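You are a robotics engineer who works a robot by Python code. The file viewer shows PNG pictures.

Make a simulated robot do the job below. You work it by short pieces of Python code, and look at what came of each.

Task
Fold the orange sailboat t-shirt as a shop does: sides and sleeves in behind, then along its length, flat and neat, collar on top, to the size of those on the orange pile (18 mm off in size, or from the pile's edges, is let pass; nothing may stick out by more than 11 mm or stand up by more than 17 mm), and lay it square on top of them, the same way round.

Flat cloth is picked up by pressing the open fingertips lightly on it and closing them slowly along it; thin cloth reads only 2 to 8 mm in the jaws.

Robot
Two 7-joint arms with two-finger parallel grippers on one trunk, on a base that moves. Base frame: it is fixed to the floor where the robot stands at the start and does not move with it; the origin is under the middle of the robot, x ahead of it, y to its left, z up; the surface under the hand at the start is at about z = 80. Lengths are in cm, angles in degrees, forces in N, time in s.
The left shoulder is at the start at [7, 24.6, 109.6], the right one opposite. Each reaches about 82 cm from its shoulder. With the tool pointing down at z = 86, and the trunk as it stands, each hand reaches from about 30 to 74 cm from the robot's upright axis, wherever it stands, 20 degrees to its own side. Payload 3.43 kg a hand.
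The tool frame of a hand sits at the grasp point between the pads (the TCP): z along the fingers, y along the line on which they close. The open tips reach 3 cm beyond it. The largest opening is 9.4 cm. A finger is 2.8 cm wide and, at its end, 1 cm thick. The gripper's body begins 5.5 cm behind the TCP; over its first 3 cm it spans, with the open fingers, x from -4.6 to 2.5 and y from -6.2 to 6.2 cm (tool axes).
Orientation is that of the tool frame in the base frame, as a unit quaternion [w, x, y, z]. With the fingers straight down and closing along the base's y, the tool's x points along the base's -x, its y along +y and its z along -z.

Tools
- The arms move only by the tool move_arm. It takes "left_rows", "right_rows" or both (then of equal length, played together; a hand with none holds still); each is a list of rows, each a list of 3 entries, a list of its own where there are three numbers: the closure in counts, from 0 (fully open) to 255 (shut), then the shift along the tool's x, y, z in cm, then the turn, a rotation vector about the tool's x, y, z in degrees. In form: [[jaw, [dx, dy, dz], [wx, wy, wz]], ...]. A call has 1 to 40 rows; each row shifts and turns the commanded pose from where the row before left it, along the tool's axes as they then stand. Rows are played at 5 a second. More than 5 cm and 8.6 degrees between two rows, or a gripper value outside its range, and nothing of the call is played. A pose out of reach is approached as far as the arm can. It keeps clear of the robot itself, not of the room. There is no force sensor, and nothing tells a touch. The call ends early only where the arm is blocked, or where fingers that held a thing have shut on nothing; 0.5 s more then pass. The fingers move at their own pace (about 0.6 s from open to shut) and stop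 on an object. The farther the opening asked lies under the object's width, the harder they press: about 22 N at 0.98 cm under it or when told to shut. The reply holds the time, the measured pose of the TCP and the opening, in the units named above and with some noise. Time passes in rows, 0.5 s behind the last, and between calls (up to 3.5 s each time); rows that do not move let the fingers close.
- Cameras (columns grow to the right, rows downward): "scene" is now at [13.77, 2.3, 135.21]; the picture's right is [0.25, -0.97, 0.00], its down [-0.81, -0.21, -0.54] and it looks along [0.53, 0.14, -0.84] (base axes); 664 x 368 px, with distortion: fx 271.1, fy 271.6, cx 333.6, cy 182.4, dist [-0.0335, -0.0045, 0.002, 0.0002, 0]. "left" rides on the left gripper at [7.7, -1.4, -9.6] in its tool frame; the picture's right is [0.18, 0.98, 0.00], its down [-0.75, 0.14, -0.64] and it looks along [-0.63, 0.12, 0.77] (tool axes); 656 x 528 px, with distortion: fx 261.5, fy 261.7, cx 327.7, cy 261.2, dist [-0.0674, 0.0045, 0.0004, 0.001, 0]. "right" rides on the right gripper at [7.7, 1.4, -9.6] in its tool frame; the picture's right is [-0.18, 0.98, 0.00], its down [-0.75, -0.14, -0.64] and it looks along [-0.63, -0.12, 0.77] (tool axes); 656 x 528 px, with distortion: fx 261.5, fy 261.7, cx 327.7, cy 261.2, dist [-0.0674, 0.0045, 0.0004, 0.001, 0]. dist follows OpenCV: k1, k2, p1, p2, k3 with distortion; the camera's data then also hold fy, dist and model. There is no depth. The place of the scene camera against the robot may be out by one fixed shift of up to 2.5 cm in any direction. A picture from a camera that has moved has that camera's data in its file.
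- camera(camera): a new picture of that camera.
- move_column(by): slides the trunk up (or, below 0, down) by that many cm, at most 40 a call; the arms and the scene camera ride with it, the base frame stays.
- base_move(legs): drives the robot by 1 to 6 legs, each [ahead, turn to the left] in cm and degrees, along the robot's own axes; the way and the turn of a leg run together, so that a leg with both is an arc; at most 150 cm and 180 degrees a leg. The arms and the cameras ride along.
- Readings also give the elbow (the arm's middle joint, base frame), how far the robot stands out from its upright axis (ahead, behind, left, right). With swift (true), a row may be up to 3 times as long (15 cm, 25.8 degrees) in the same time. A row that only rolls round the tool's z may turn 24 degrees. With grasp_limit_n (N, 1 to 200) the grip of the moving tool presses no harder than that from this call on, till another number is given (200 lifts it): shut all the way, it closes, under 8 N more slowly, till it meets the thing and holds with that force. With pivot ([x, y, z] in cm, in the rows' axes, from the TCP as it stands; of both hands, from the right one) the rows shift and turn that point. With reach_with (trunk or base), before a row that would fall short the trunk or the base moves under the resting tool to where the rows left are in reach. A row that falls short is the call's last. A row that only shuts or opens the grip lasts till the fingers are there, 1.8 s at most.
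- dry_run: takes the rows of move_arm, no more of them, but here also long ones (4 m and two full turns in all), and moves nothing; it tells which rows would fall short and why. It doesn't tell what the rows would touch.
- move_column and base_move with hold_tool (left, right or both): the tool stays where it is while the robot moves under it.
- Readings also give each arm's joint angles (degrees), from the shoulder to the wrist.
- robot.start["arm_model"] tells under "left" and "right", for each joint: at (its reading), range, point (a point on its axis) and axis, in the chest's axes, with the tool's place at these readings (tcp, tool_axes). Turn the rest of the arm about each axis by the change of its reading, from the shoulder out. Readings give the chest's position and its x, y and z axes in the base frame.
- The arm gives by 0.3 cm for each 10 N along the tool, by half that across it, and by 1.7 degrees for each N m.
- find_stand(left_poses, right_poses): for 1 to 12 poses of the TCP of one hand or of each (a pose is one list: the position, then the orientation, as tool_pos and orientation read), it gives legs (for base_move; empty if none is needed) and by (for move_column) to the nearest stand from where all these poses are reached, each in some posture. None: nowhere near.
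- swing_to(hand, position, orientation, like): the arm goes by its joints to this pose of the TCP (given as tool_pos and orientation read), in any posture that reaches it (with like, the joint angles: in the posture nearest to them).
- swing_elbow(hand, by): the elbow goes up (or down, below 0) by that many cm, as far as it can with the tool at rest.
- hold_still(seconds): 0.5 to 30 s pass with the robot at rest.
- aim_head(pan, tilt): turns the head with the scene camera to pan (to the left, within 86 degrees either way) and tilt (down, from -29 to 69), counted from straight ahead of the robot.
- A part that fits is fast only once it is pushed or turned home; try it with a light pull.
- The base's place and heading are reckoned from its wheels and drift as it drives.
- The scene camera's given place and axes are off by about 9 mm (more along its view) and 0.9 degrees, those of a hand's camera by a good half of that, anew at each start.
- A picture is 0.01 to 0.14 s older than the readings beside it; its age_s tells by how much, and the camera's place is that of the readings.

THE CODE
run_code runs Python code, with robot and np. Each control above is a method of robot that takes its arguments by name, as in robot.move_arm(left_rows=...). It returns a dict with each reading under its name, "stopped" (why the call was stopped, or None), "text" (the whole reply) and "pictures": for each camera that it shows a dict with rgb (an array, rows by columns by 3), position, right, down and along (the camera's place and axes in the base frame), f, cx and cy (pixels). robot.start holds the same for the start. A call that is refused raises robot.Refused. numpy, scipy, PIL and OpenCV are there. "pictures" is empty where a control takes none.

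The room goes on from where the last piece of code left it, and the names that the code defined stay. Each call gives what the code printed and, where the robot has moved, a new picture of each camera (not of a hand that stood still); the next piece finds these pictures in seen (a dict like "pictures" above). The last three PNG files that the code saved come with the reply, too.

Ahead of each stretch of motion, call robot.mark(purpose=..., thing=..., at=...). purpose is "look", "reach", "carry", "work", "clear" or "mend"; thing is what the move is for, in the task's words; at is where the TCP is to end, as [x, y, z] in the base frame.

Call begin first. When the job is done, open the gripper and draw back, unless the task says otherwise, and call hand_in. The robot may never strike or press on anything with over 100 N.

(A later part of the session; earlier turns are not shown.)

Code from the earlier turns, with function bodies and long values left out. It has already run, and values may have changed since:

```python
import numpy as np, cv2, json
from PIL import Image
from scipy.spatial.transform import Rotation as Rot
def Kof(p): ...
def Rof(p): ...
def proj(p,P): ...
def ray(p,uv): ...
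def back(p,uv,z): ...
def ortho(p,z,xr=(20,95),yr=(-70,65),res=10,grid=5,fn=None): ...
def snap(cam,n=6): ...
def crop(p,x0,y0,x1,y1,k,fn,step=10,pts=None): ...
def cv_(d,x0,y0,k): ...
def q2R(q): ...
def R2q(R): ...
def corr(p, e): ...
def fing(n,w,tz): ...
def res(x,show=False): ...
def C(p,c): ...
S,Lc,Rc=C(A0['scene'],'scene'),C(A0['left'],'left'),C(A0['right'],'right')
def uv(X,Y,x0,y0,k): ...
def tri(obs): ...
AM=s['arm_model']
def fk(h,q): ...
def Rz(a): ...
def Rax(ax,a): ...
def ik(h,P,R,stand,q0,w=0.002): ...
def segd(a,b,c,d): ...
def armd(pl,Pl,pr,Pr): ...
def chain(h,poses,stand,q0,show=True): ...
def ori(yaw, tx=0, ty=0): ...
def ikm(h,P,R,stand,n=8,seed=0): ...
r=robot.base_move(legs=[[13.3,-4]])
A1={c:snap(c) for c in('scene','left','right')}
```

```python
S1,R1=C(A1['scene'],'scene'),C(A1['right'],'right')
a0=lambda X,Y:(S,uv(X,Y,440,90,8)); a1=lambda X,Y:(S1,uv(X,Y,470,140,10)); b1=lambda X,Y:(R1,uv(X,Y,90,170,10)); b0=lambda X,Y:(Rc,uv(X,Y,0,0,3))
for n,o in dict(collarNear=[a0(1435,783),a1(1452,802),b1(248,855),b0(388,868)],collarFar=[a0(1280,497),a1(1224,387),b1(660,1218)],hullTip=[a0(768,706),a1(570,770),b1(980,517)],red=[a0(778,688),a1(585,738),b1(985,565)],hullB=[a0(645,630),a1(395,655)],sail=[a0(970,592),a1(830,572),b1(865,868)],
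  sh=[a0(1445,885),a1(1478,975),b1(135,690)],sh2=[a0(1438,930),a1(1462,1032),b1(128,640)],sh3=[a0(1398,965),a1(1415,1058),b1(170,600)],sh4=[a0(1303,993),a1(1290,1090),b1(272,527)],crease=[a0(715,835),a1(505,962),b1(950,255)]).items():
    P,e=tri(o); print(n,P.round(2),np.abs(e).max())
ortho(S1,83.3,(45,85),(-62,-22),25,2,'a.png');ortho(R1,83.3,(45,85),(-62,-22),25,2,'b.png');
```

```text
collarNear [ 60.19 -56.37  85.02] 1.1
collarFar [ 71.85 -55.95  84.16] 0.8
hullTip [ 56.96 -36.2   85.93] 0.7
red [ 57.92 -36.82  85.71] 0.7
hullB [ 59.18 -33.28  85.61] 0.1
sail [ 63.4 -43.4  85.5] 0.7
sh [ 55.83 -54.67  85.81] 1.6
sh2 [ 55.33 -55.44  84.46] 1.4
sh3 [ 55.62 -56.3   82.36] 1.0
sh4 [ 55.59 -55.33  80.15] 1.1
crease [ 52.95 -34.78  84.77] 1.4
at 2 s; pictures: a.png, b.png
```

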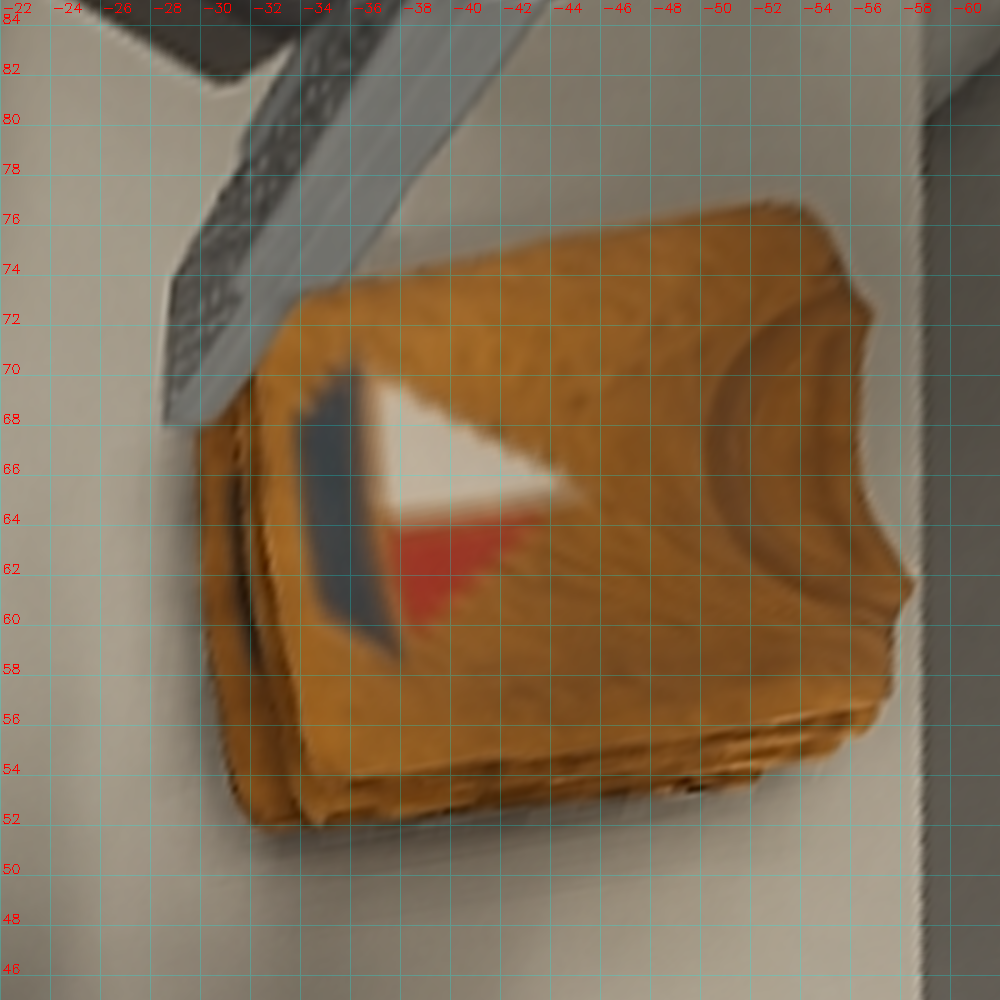

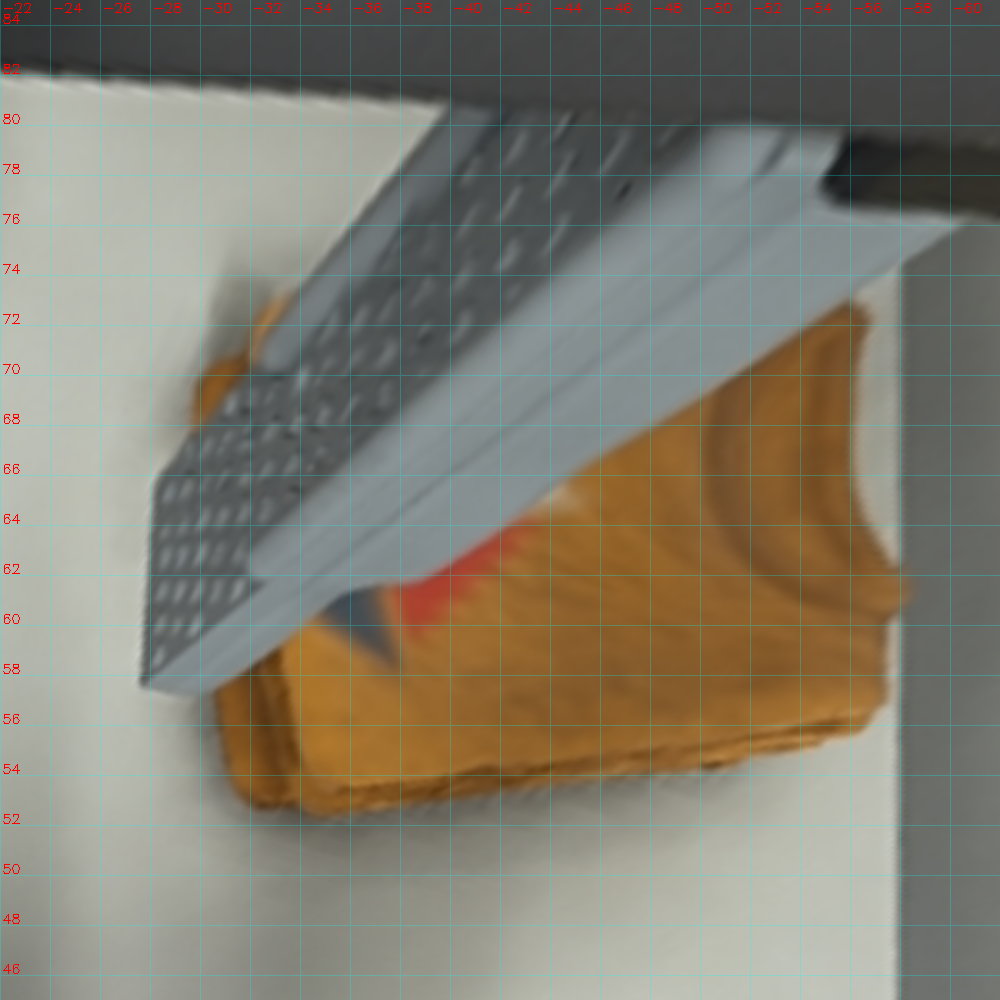

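```python
from scipy.interpolate import PchipInterpolator, CubicSpline
from scipy.spatial.transform import Slerp, RotationSpline
last=r
CMD={h:[np.array(r[h+'_tool_pos'],float),q2R(r[h+'_orientation']),0] for h in('left','right')}
def jaw(w): return int(round(np.clip(255*(1-w/9.41),0,255)))
def torows(h,poses,start=None):
    P,R,_=start or CMD[h]; rows=[]
    for P2,R2,j in poses:
        rows.append([int(round(j)),[float(v) for v in R.T@(P2-P)],[float(v) for v in np.degrees(Rot.from_matrix(R.T@R2).as_rotvec())]]); P,R=P2,R2
    return rows
def spline(h,way,start=None,ease=True):
    # way: list of (row number, position, orientation, jaw); smooth path through them
    P0,R0,j0=start or CMD[h]
    t=np.r_[0,[w[0] for w in way]]; Ps=np.array([P0]+[w[1] for w in way],float); n=int(t[-1])
    tt=np.arange(1,n+1,dtype=float)
    if ease:
        v=np.minimum(1,np.minimum((np.arange(n)+.9)/2.2,(n-np.arange(n)-.1)/2.6)); tt=np.cumsum(v)/v.sum()*n; tt[-1]=n
    P=PchipInterpolator(t,Ps)(tt) if len(t)>2 else Ps[0]+np.outer(tt/n,Ps[1]-Ps[0])
    R=Slerp(t,Rot.from_matrix(np.array([R0]+[w[2] for w in way])))(tt).as_matrix()
    J=np.interp(tt,t,[j0]+[w[3] for w in way])
    return [(P[i],R[i],J[i]) for i in range(n)]
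def mx(rows): return round(max(np.linalg.norm(x[1]) for x in rows),2),round(max(np.linalg.norm(x[2]) for x in rows),2)
def dry(L=None,R=None):
    kw={}
    if L: kw['left_rows']=torows('left',L)
    if R: kw['right_rows']=torows('right',R)
    print({k:mx(v) for k,v in kw.items()}); d=robot.dry_run(**kw); print(d['text']); return d
def go(L=None,R=None,**kw):
    global last
    if L: kw['left_rows']=torows('left',L)
    if R: kw['right_rows']=torows('right',R)
    r=robot.move_arm(**kw); last=r
    if L: CMD['left']=list(L[-1])
    if R: CMD['right']=list(R[-1])
    rep(r); return r
def rep(r):
    print('t',r['time'],'stopped',r['stopped'],'chest',r['chest position'])
    for h in('left','right'):
        P=np.array(r[h+'_tool_pos']); e=np.degrees(Rot.from_matrix(q2R(r[h+'_orientation'])@CMD[h][1].T).as_rotvec())
        print(h,P,'off',(P-CMD[h][0]).round(2),e.round(1),'w',r[h+'_width'],'q',r[h+'_joint angles'],'elbow',r[h+'_elbow'])
def tcp(tip,R): return np.array(tip,float)-3*R[:,2]
YF=5.0
RL,RR=ori(0,0,-10),ori(0)
L=spline('left',[(7,tcp([77,9,95],RL),RL,jaw(5.5)),(12,tcp([80.6,YF,83],RL),RL,jaw(5))])
R=spline('right',[(7,tcp([39,2,95],RR),RR,jaw(5.5)),(12,tcp([37,YF,83],RR),RR,jaw(5))])
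d=dry(L,R); print(d.keys())
```

```text
{'left_rows': (np.float64(4.95), np.float64(1.76)), 'right_rows': (np.float64(3.77), np.float64(0.65))}
right hand would fall short: row 11, 12 (row 11: the arm would meet the robot's body; short by 1.2 cm and 0.0 degrees; the last pose is in reach with the trunk moved by 5.0 cm; with reach_with the robot looks for a place from which the rows are in reach)
dict_keys(['stopped', 'text', 'right hand would fall short', 'pictures'])
at 2 s; pictures: scene
```

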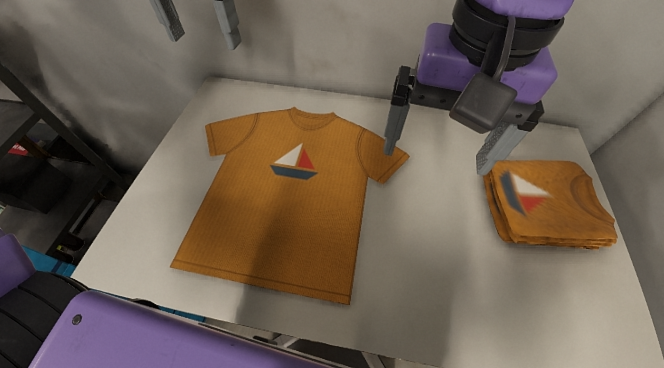

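```python
for t in(8,12,16):
    RR=ori(0,0,t)
    L=spline('left',[(8,tcp([77,9,95],RL),RL,jaw(5.5)),(14,tcp([80.6,YF,80],RL),RL,jaw(5))])
    R=spline('right',[(8,tcp([41,2,95],RR),RR,jaw(5.5)),(14,tcp([37,YF,80],RR),RR,jaw(5))])
    d=dry(L,R)
def pair(c,yaw,tx,half,tl=-10,tr=12,j=255,roll=0):
    d=Rz(yaw)@np.array([1.,0,0]); A,B=ori(yaw,tx,tl),ori(yaw,tx,tr)
    return (tcp(np.array(c)+d*half,A),A,j),(tcp(np.array(c)-d*half,B),B,j)
RR=ori(0,0,12)
L0=[(tcp([77,9,95],RL),RL,0),(tcp([80.6,YF,80],RL),RL,0)];R0=[(tcp([41,2,95],RR),RR,0),(tcp([37,YF,80],RR),RR,0)]
keys=[([60,6,88],3,0),([63,5,98],20,5),([68,3,108],45,15),([75,2,116],75,30),([82,2,119],98,45),([74,1,108],98,35),([65,0,97],98,20),([57,-1,88],98,5),([50,-2,81.5],98,0)]
ps=[pair(c,y,t,21.8) for c,y,t in keys]
d=dry(L0+[p[0] for p in ps],R0+[p[1] for p in ps])
```

```text
{'left_rows': (np.float64(4.27), np.float64(1.51)), 'right_rows': (np.float64(3.09), np.float64(1.29))}
every row is in reach
{'left_rows': (np.float64(4.27), np.float64(1.51)), 'right_rows': (np.float64(3.09), np.float64(1.82))}
every row is in reach
{'left_rows': (np.float64(4.27), np.float64(1.51)), 'right_rows': (np.float64(3.09), np.float64(2.36))}
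every row is in reach
{'left_rows': (np.float64(26.51), np.float64(33.46)), 'right_rows': (np.float64(20.11), np.float64(33.46))}
every row is in reach
at 2 s; pictures: scene
```

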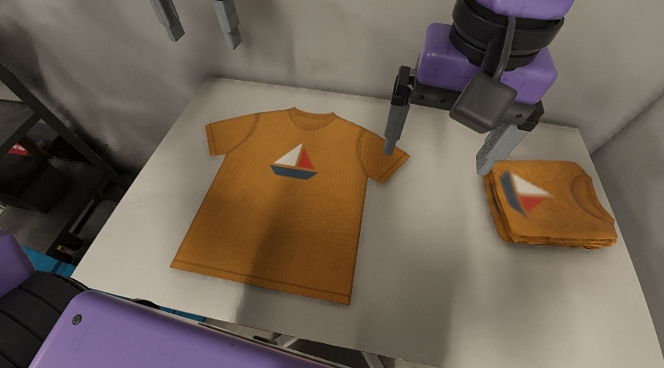

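```python
RL,RR=ori(0,0,-9),ori(0,0,8)
robot.mark(purpose="reach",thing="orange sailboat t-shirt",at=tcp([80.6,YF,80],RL).tolist())
L=spline('left',[(7,tcp([77,9,95],RL),RL,jaw(5.5)),(13,tcp([80.6,YF,82],RL),RL,jaw(5))])
R=spline('right',[(7,tcp([41,2,95],RR),RR,jaw(5.5)),(13,tcp([37,YF,82],RR),RR,jaw(5))])
go(L,R)
A2={c:snap(c) for c in('scene','left','right')}
ortho(C(A2['left'],'left'),80,(68,95),(-15,25),25,2,'a.png');ortho(C(A2['right'],'right'),80,(25,52),(-15,25),25,2,'b.png');
```

```text
t 5.0 stopped None chest [13.02, -0.37, 109.55]
left [80.14  5.03 84.9 ] off [ 0.01  0.03 -0.06] [ 0.1  0.2 -0.1] w 5.18 q [102.5, 5.8, 48.3, 51.0, -38.4, -73.3, 60.2] elbow [50.4, 22.5, 113.9]
right [37.44  5.02 84.95] off [ 0.02  0.02 -0.02] [-0.1  0.1  0. ] w 4.9 q [126.3, -7.5, 61.5, 116.9, -39.2, -54.9, 108.3] elbow [42.4, -20.7, 125.2]
at 5 s; pictures: scene, right, left, a.png, b.png
```

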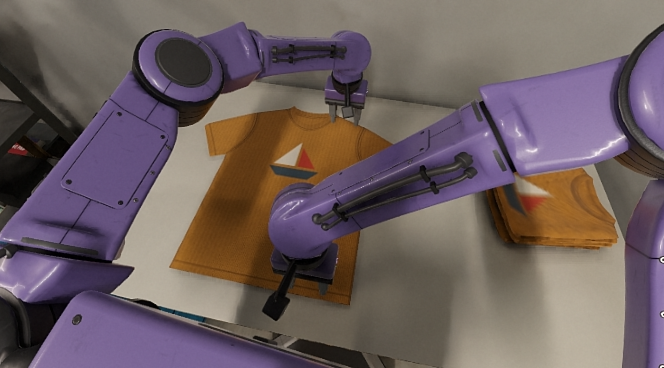

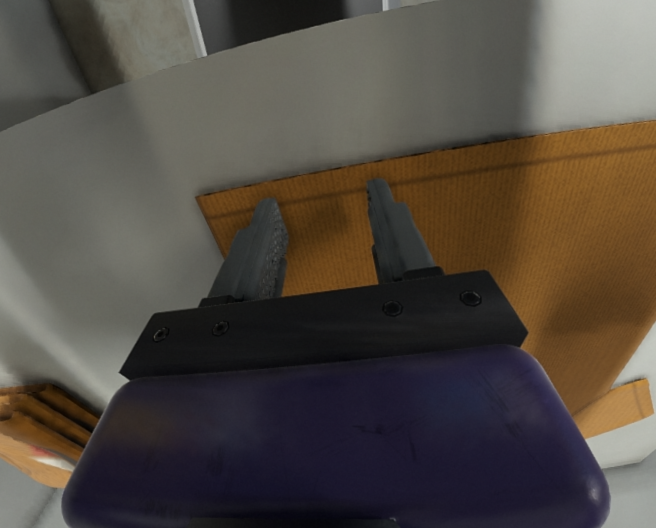

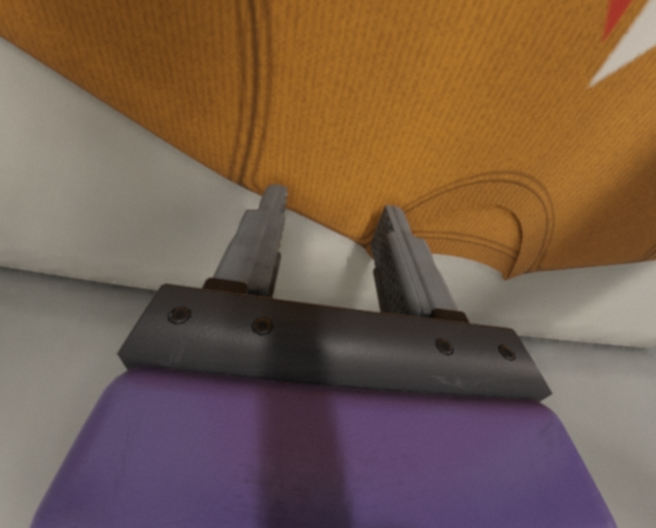

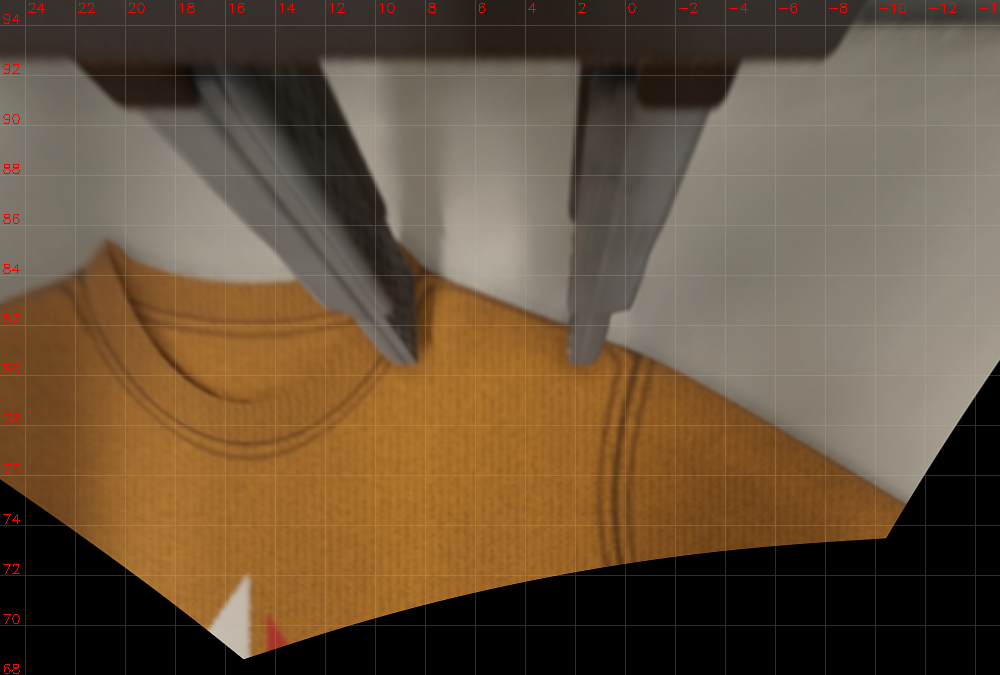

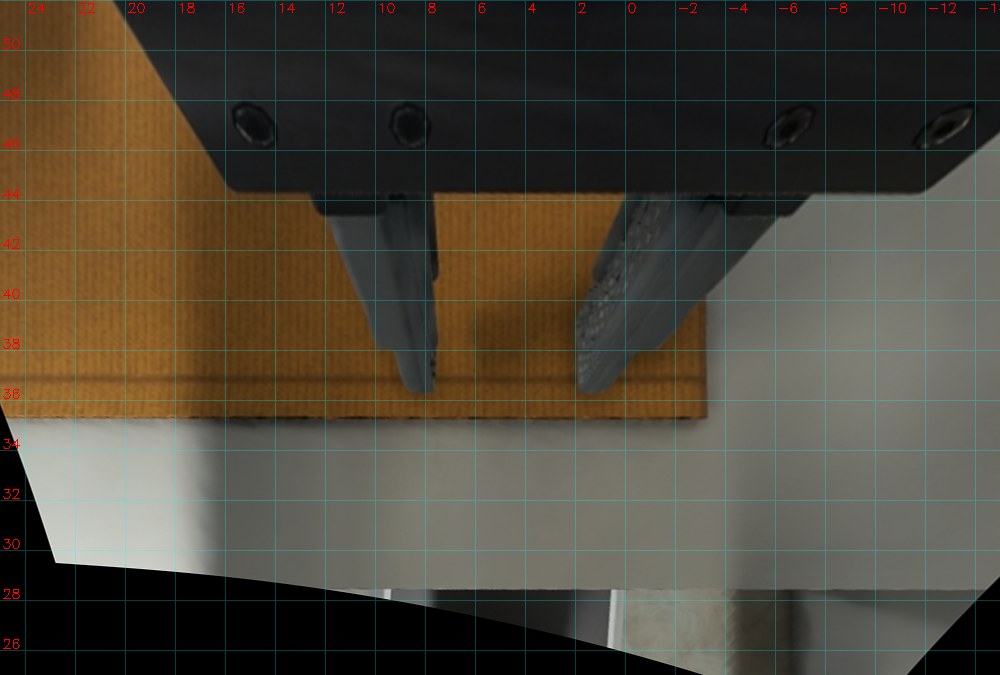

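```python
def line(h,P,R=None,j=None,n=3,start=None):
    P0,R0,j0=start or CMD[h]
    return spline(h,[(n,np.array(P,float),R0 if R is None else R,j0 if j is None else j)],start=start)
go(line('left',tcp([80.6,YF,80.0],RL),n=4),line('right',tcp([37,YF,80.0],RR),n=4));
```

```text
t 6.5 stopped None chest [12.85, -0.42, 109.56]
left [80.14  5.03 83.38] off [0.01 0.03 0.42] [ 0.1  0.1 -0.1] w 4.9 q [100.6, 5.0, 47.5, 49.5, -38.9, -71.7, 59.2] elbow [50.5, 22.1, 113.0]
right [37.43  4.98 83.37] off [ 0.01 -0.02  0.4 ] [ 0.  -0.3  0. ] w 4.9 q [125.3, -9.4, 59.5, 116.3, -41.4, -52.1, 108.1] elbow [42.6, -19.8, 124.6]
at 7 s; pictures: scene, right, left
```

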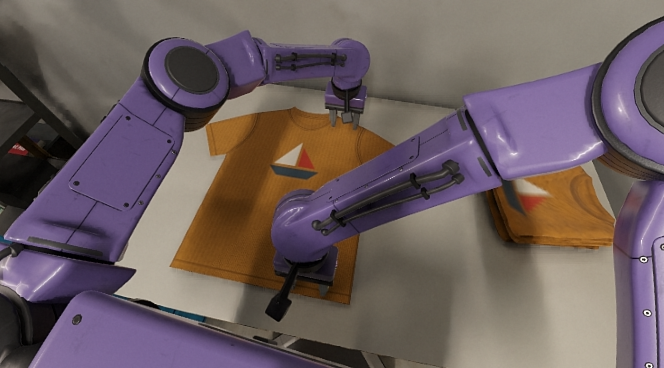

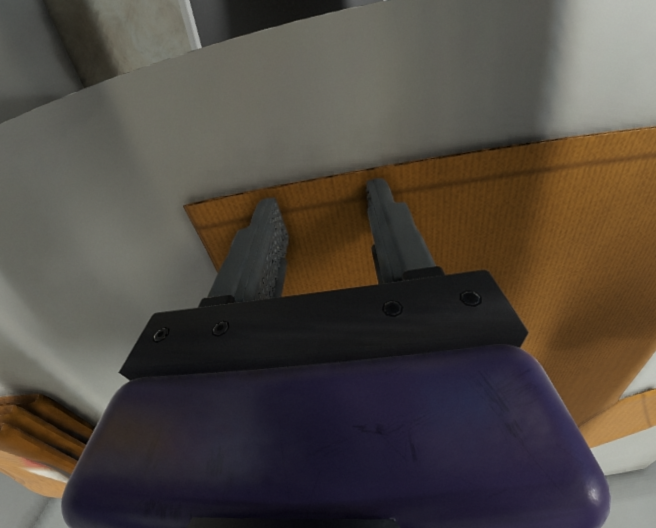

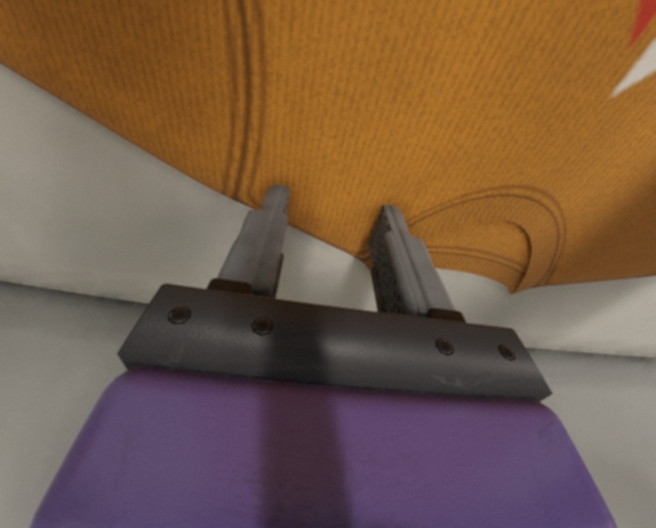

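```python
def closing(h,dz=0.1,n=8,dP=(0,0,0),jend=255,hold=1):
    P,R,j=CMD[h]; o=[]
    for i in range(1,n+1): o.append((P+np.array([0,0,dz])*min(1,i/2)+np.array(dP)*i/n,R,j+(jend-j)*i/n))
    return o+[o[-1]]*hold
robot.mark(purpose="work",thing="orange sailboat t-shirt",at=CMD['left'][0].tolist())
go(closing('left'),closing('right'));
```

```text
t 15.7 stopped None chest [12.9, -0.41, 109.55]
left [80.12  4.98 83.38] off [-0.01 -0.02  0.32] [ 0.1  0.2 -0.2] w 0.78 q [100.8, 4.9, 47.4, 49.6, -38.5, -71.8, 59.0] elbow [50.5, 22.1, 113.0]
right [37.38  5.03 83.39] off [-0.04  0.03  0.32] [-0.1 -0.2  0. ] w 0.76 q [125.5, -9.6, 59.5, 116.2, -41.0, -52.2, 107.9] elbow [42.5, -19.7, 124.7]
at 16 s; pictures: scene, right, left
```

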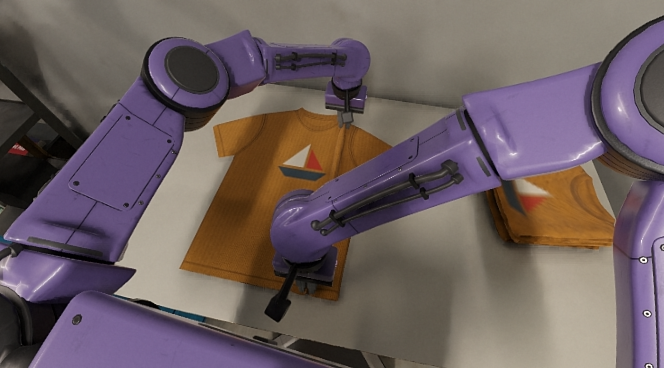

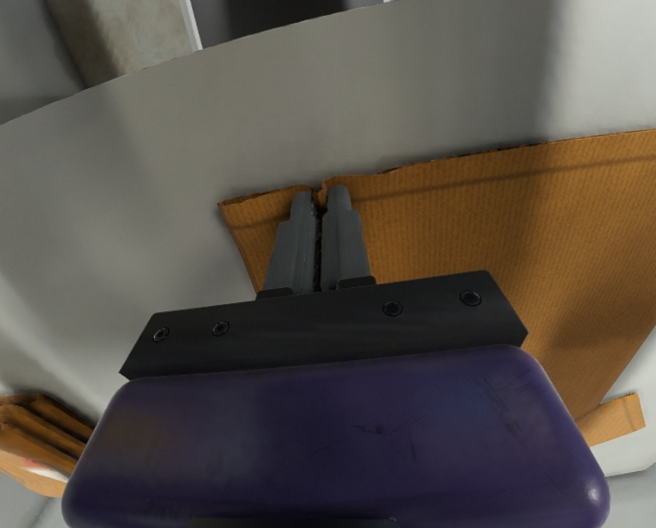

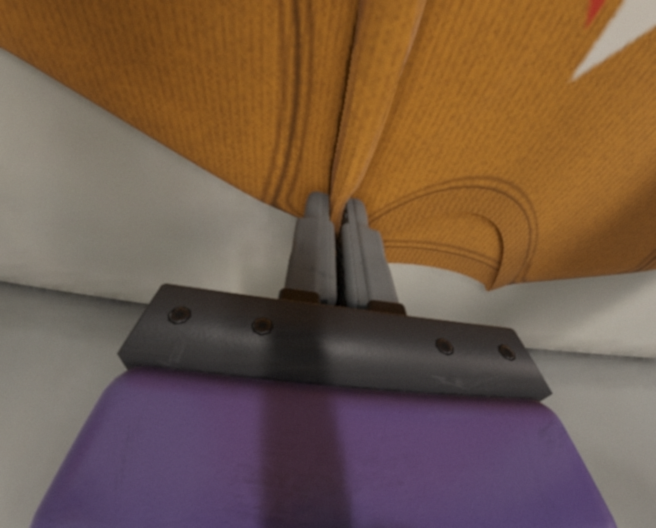

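```python
A3={c:snap(c,4) for c in('scene','left','right')}
crop(A3['right'],190,130,450,320,6,'a.png',0);crop(A3['left'],220,60,460,320,5,'b.png',0);crop(A3['scene'],160,80,440,320,5,'c.png',0)
```

```text
at 16 s; pictures: a.png, b.png, c.png
```

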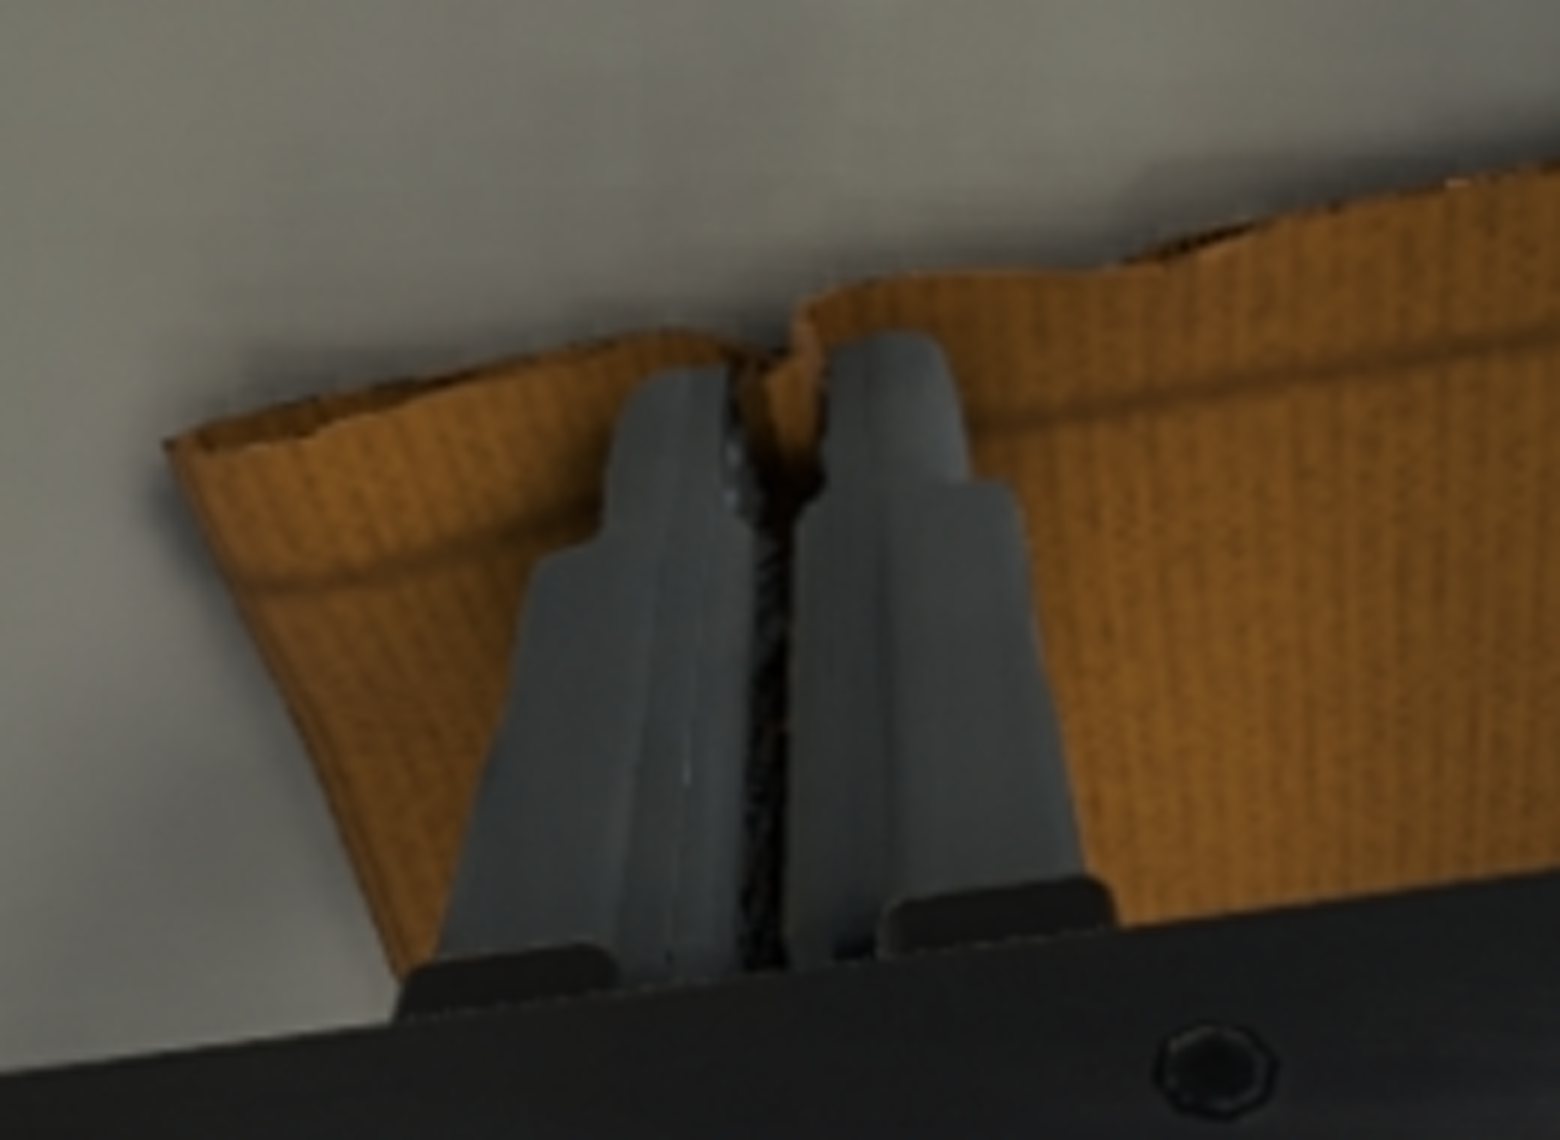

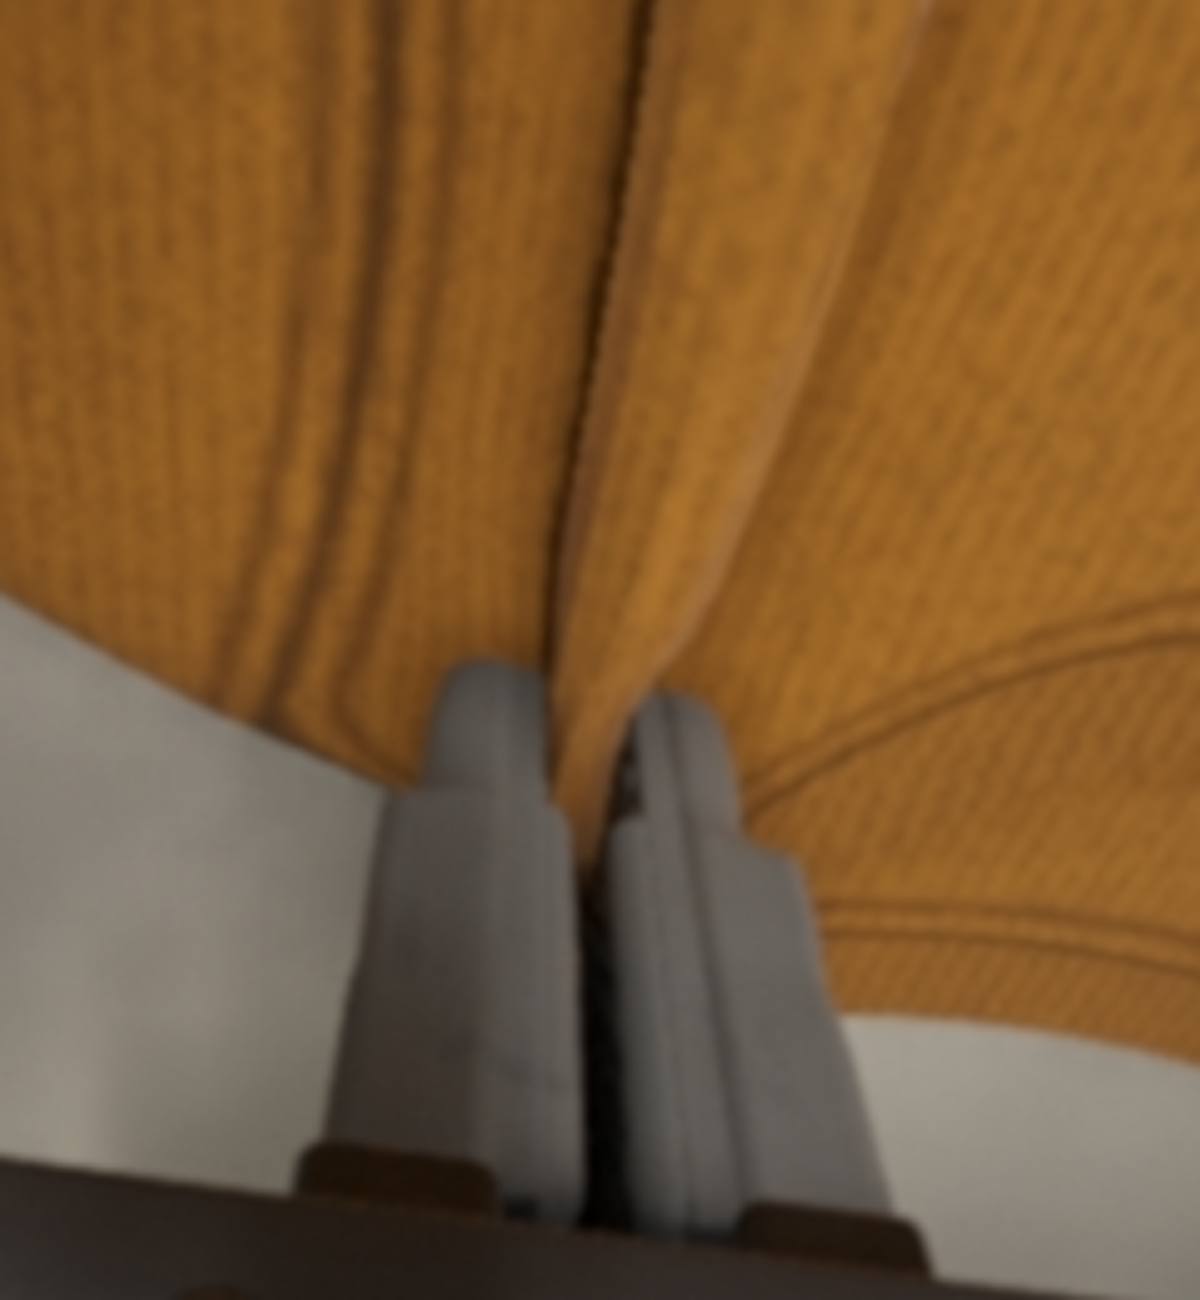

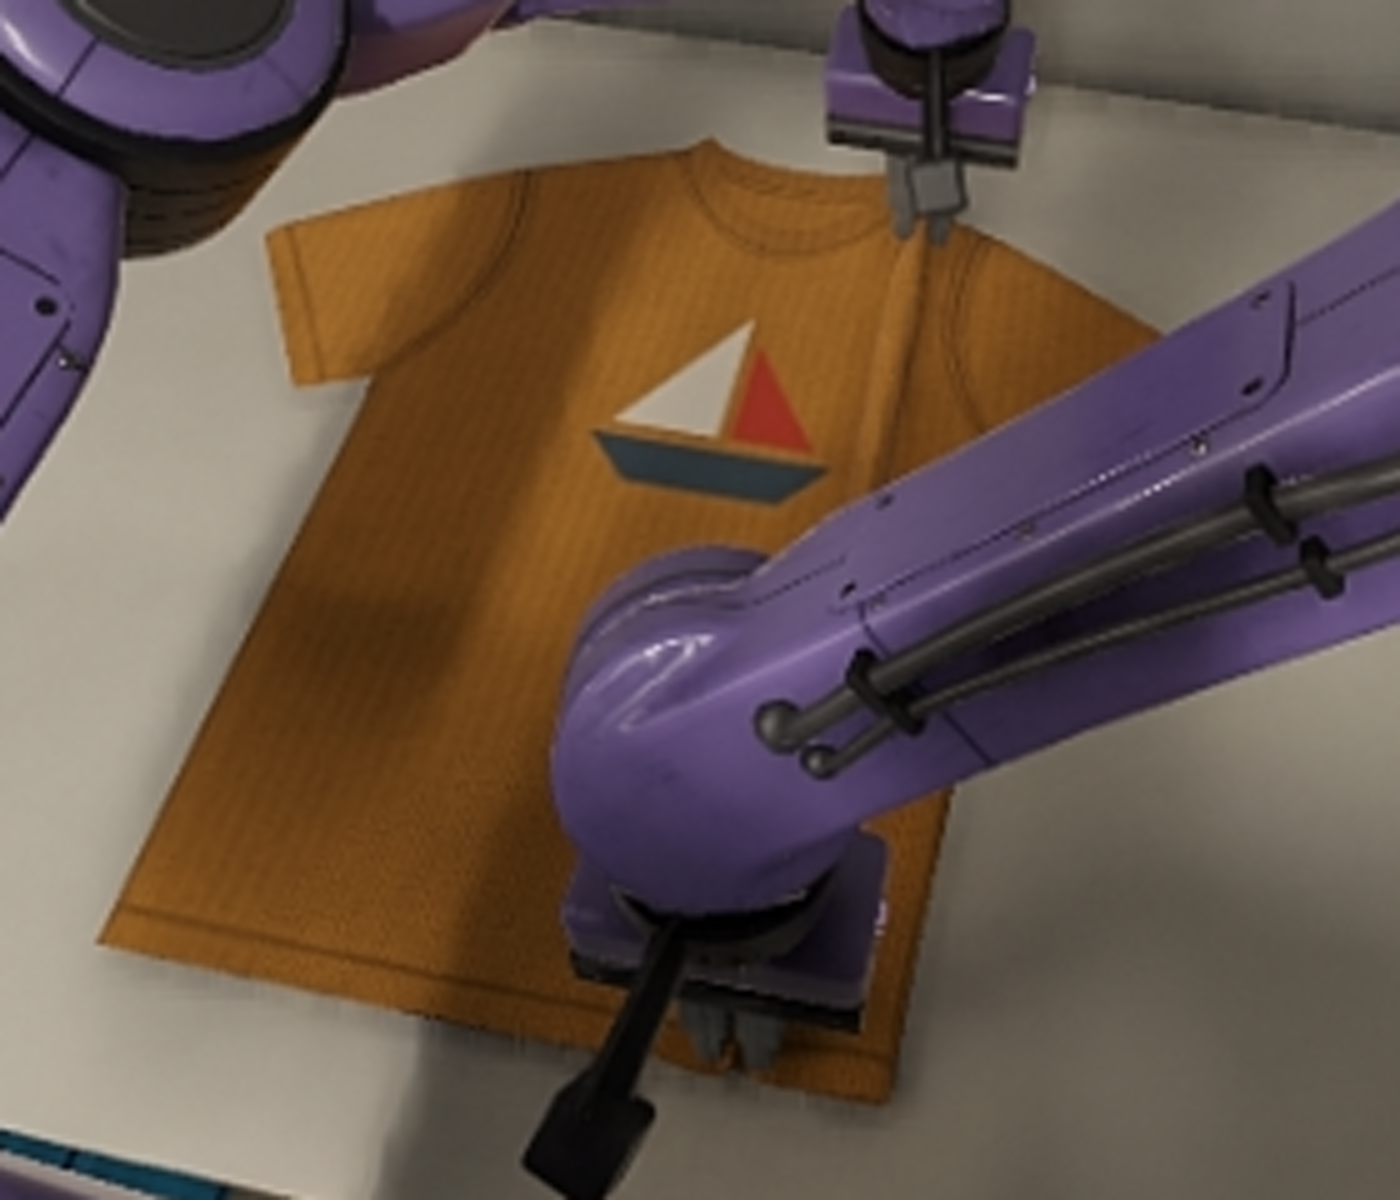

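```python
Pc=np.array([63.9,-43.5]); AP=8.5
def sm(s_,m_,z=0):
    a=np.radians(AP); return np.r_[Pc+s_*np.array([-np.sin(a),np.cos(a)])+m_*np.array([np.cos(a),np.sin(a)]),z]
def tosm(P):
    a=np.radians(AP); d=np.asarray(P)[...,:2]-Pc; return np.stack([d@np.array([-np.sin(a),np.cos(a)]),d@np.array([np.cos(a),np.sin(a)])],-1)
def easet(n):
    v=np.minimum(1,np.minimum((np.arange(n)+.7)/3,(n-np.arange(n)-.3)/3.5)); tt=np.cumsum(v)/v.sum()*n; tt[-1]=n; return tt
def pairpath(keys):
    K=np.array(keys,float); V=PchipInterpolator(K[:,0],K[:,1:])(easet(int(K[-1,0])))
    ps=[pair(v[:3],v[3],v[4],v[5],-9,8) for v in V]; return [p[0] for p in ps],[p[1] for p in ps]
up=[(0,58.8,5,80.1,0,0,21.8),(5,59,6.5,88,2,0,22.0),(10,60.5,7,99,12,4,22.05),(15,65,6,109,35,14,22.05),(20,73.5,5,116,63,26,22.05),(27,82.7,3.9,118.5,86,35,22.05)]
dn=[(0,82.7,3.9,118.5,86,35,22.05),(5,*sm(43.6,20,106.5),98.5,30,22.05),(10,*sm(43.6,8,95.5),98.5,20,22.05),(15,*sm(43.6,-3,85.5),98.5,8,22.05),(18,*sm(43.6,-8.1,81.6),98.5,0,21.9)]
Lu,Ru=pairpath(up);Ld,Rd=pairpath(dn)
dry(Lu,Ru); dry(Lu[2::2]+Ld,Ru[2::2]+Rd);
```

```text
{'left_rows': (np.float64(2.88), np.float64(7.42)), 'right_rows': (np.float64(4.56), np.float64(7.42))}
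every row is in reach
{'left_rows': (np.float64(5.74), np.float64(14.38)), 'right_rows': (np.float64(8.7), np.float64(14.38))}
every row is in reach
at 16 s; pictures: scene
```

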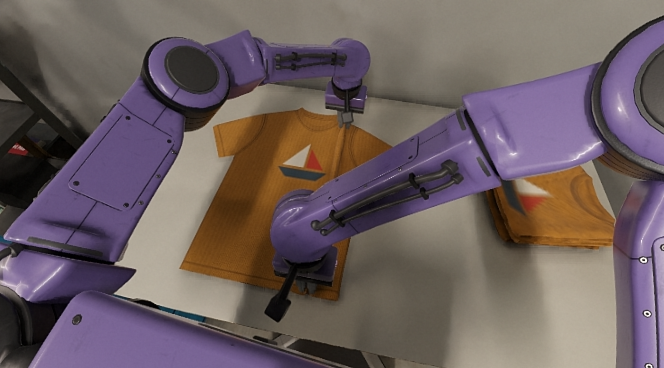

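```python
robot.mark(purpose="work",thing="orange sailboat t-shirt",at=Lu[-1][0].tolist())
go(Lu,Ru);
A4={c:snap(c,3) for c in('scene','left','right')}
crop(A4['scene'],0,0,664,368,3,'a.png',0)
```

```text
t 21.9 stopped None chest [13.05, -0.39, 109.64]
left [ 82.63  25.5  120.88] off [ 0.12 -0.05 -0.05] [0.2 0.4 0. ] w 0.45 q [145.6, 22.4, 32.1, 61.4, -32.1, -76.4, 132.1] elbow [39.8, 32.1, 130.8]
right [ 79.57 -17.57 120.84] off [ 0.08 -0.01 -0.09] [ 0.2  0.3 -0. ] w 0.39 q [110.1, 13.2, 106.5, 53.7, -75.0, -119.2, -11.7] elbow [44.8, -31.1, 120.3]
at 23 s; pictures: scene, right, left, a.png
```

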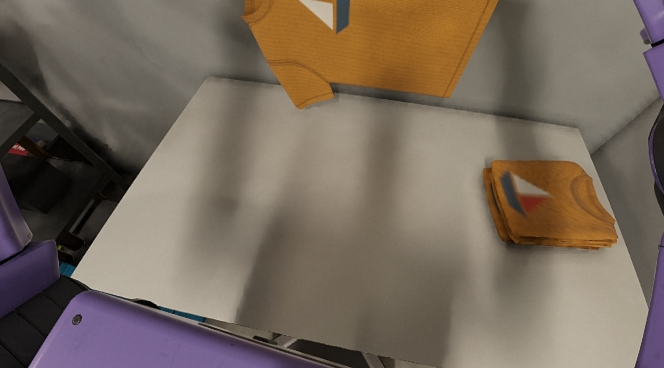

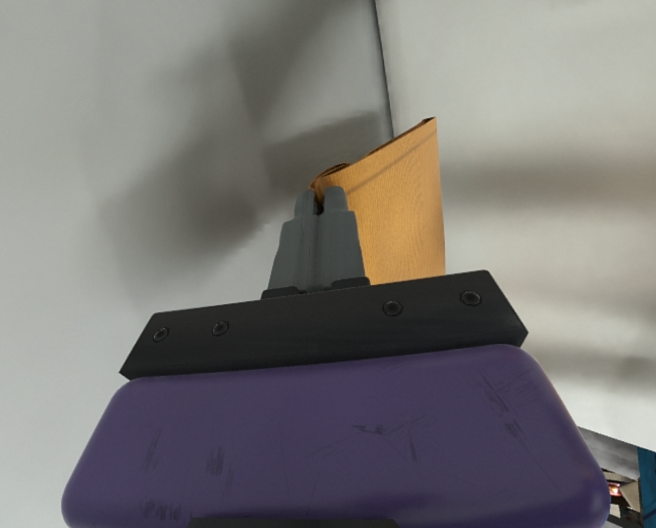

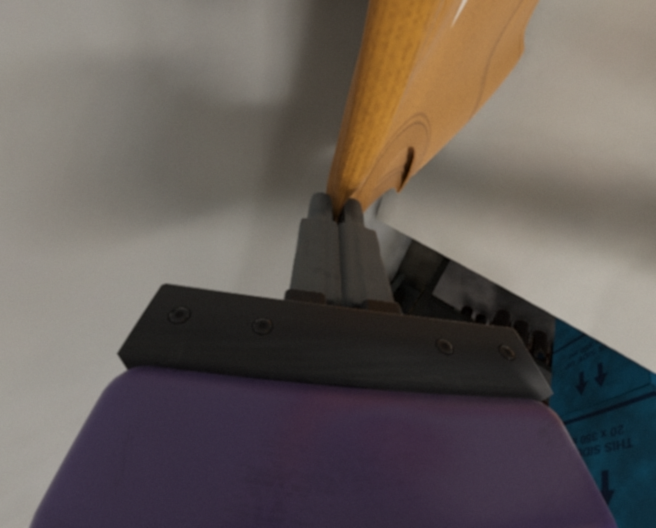

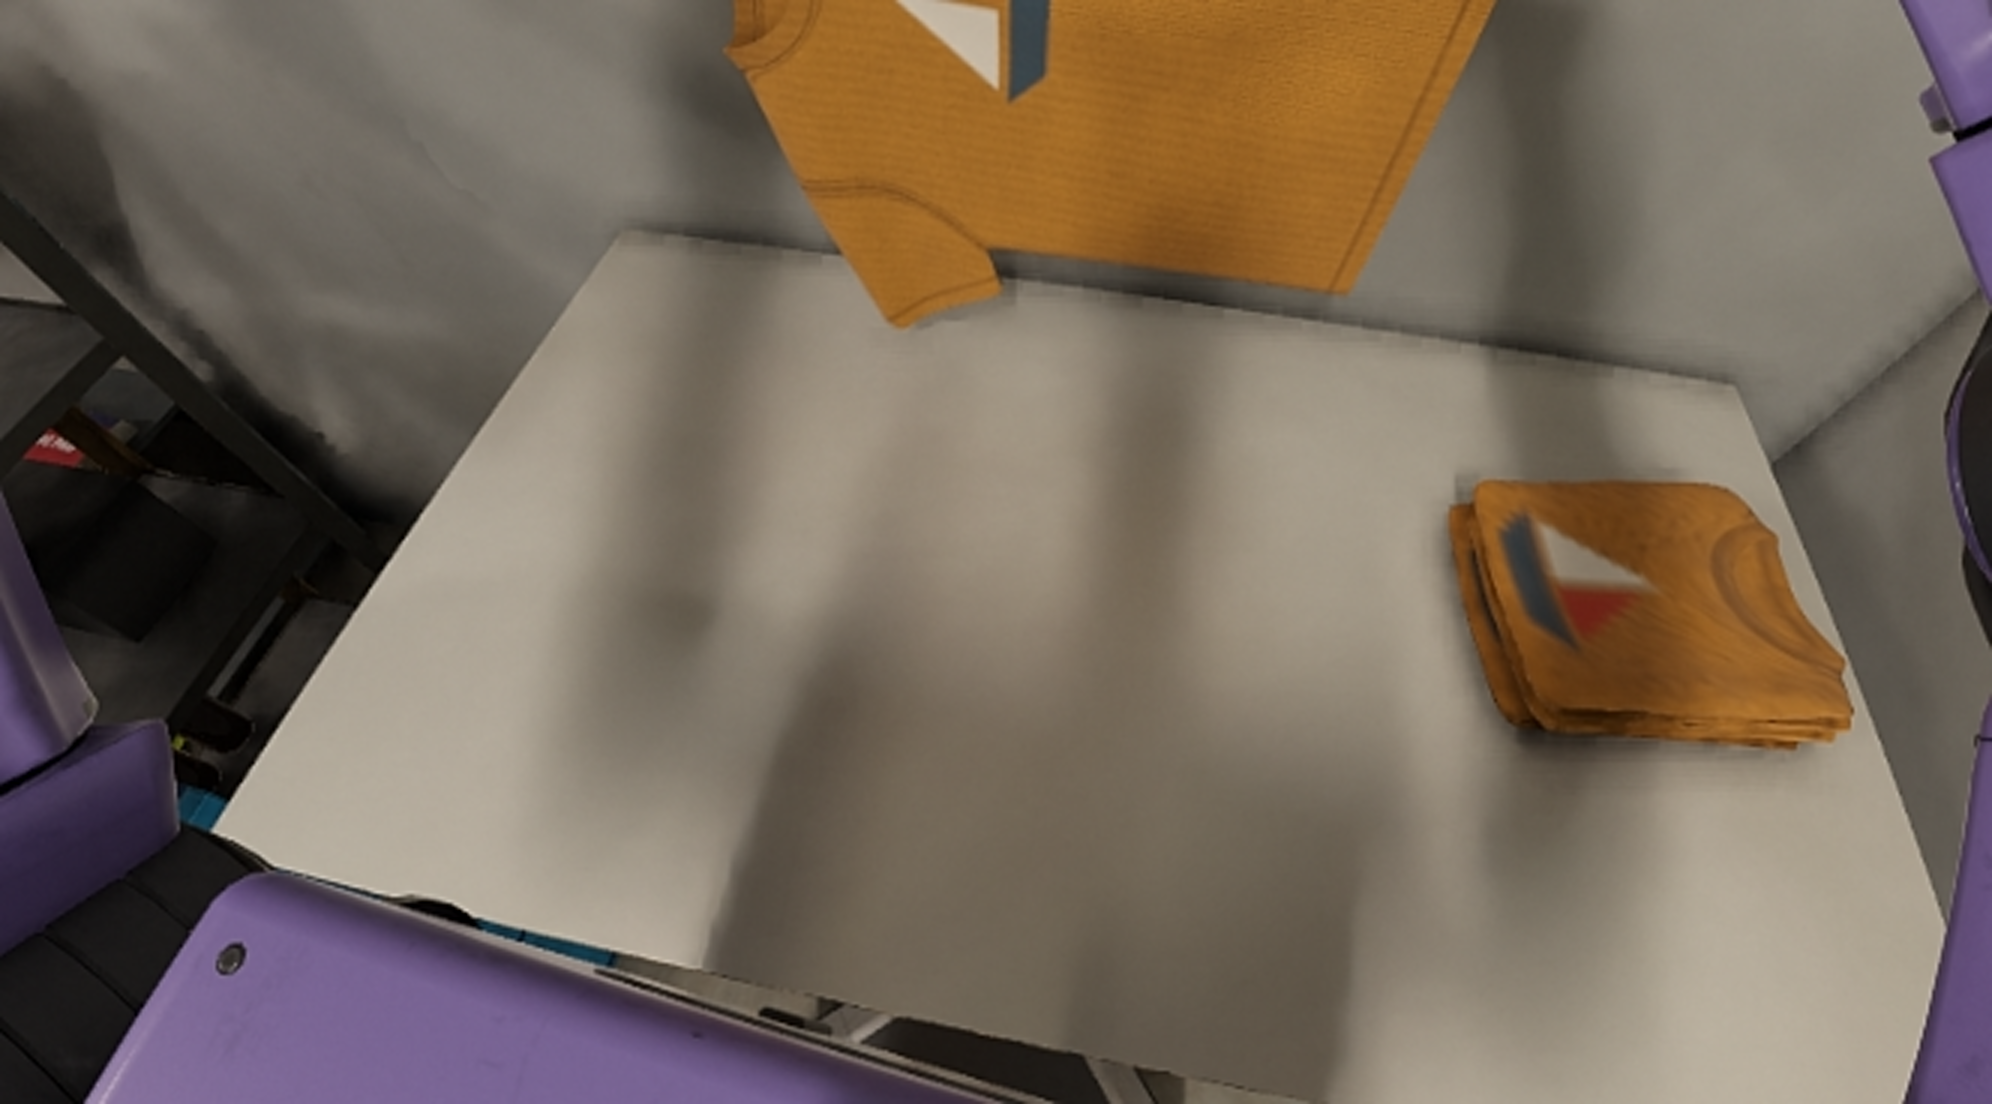

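```python
crop(A4['right'],270,100,470,300,6,'a.png',0);crop(A4['left'],290,0,560,260,4,'b.png',0)
def orthosm(p,z,sr,mr,res=20,grid=2,fn=None,pts=None):
    ms=np.arange(mr[1],mr[0],-1/res); ss=np.arange(sr[1],sr[0],-1/res); M,S_=np.meshgrid(ms,ss,indexing='ij'); a=np.radians(AP)
    X=Pc[0]-S_*np.sin(a)+M*np.cos(a); Y=Pc[1]+S_*np.cos(a)+M*np.sin(a)
    u=proj(p,np.stack([X,Y,np.full_like(X,z)],-1)).astype(np.float32)
    o=np.ascontiguousarray(cv2.remap(p['rgb'],u[...,0],u[...,1],cv2.INTER_CUBIC)); o=np.clip(255*(o/255.)**0.8,0,255).astype(np.uint8); g=o.copy()
    if grid:
        for x in range(int(np.ceil(mr[0]/grid)*grid),int(mr[1])+1,grid):
            r_=int(round((mr[1]-x)*res)); cv2.line(g,(0,r_),(o.shape[1],r_),(0,255,255),1)
            for i in(o,g): cv2.putText(i,str(x),(2,r_-2),0,0.45,(255,0,0),1)
        for y in range(int(np.ceil(sr[0]/grid)*grid),int(sr[1])+1,grid):
            c=int(round((sr[1]-y)*res)); cv2.line(g,(c,0),(c,o.shape[0]),(0,255,255),1)
            for i in(o,g): cv2.putText(i,str(y),(c+2,12),0,0.45,(255,0,0),1)
        o=cv2.addWeighted(o,0.78,g,0.22,0)
    if fn: Image.fromarray(o).save(fn)
    return o
PILE=C(snap('scene',8),'scene')
orthosm(PILE,84.8,(-18,18),(-16,16),30,2,'c.png');
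```

```text
at 23 s; pictures: a.png, b.png, c.png
```

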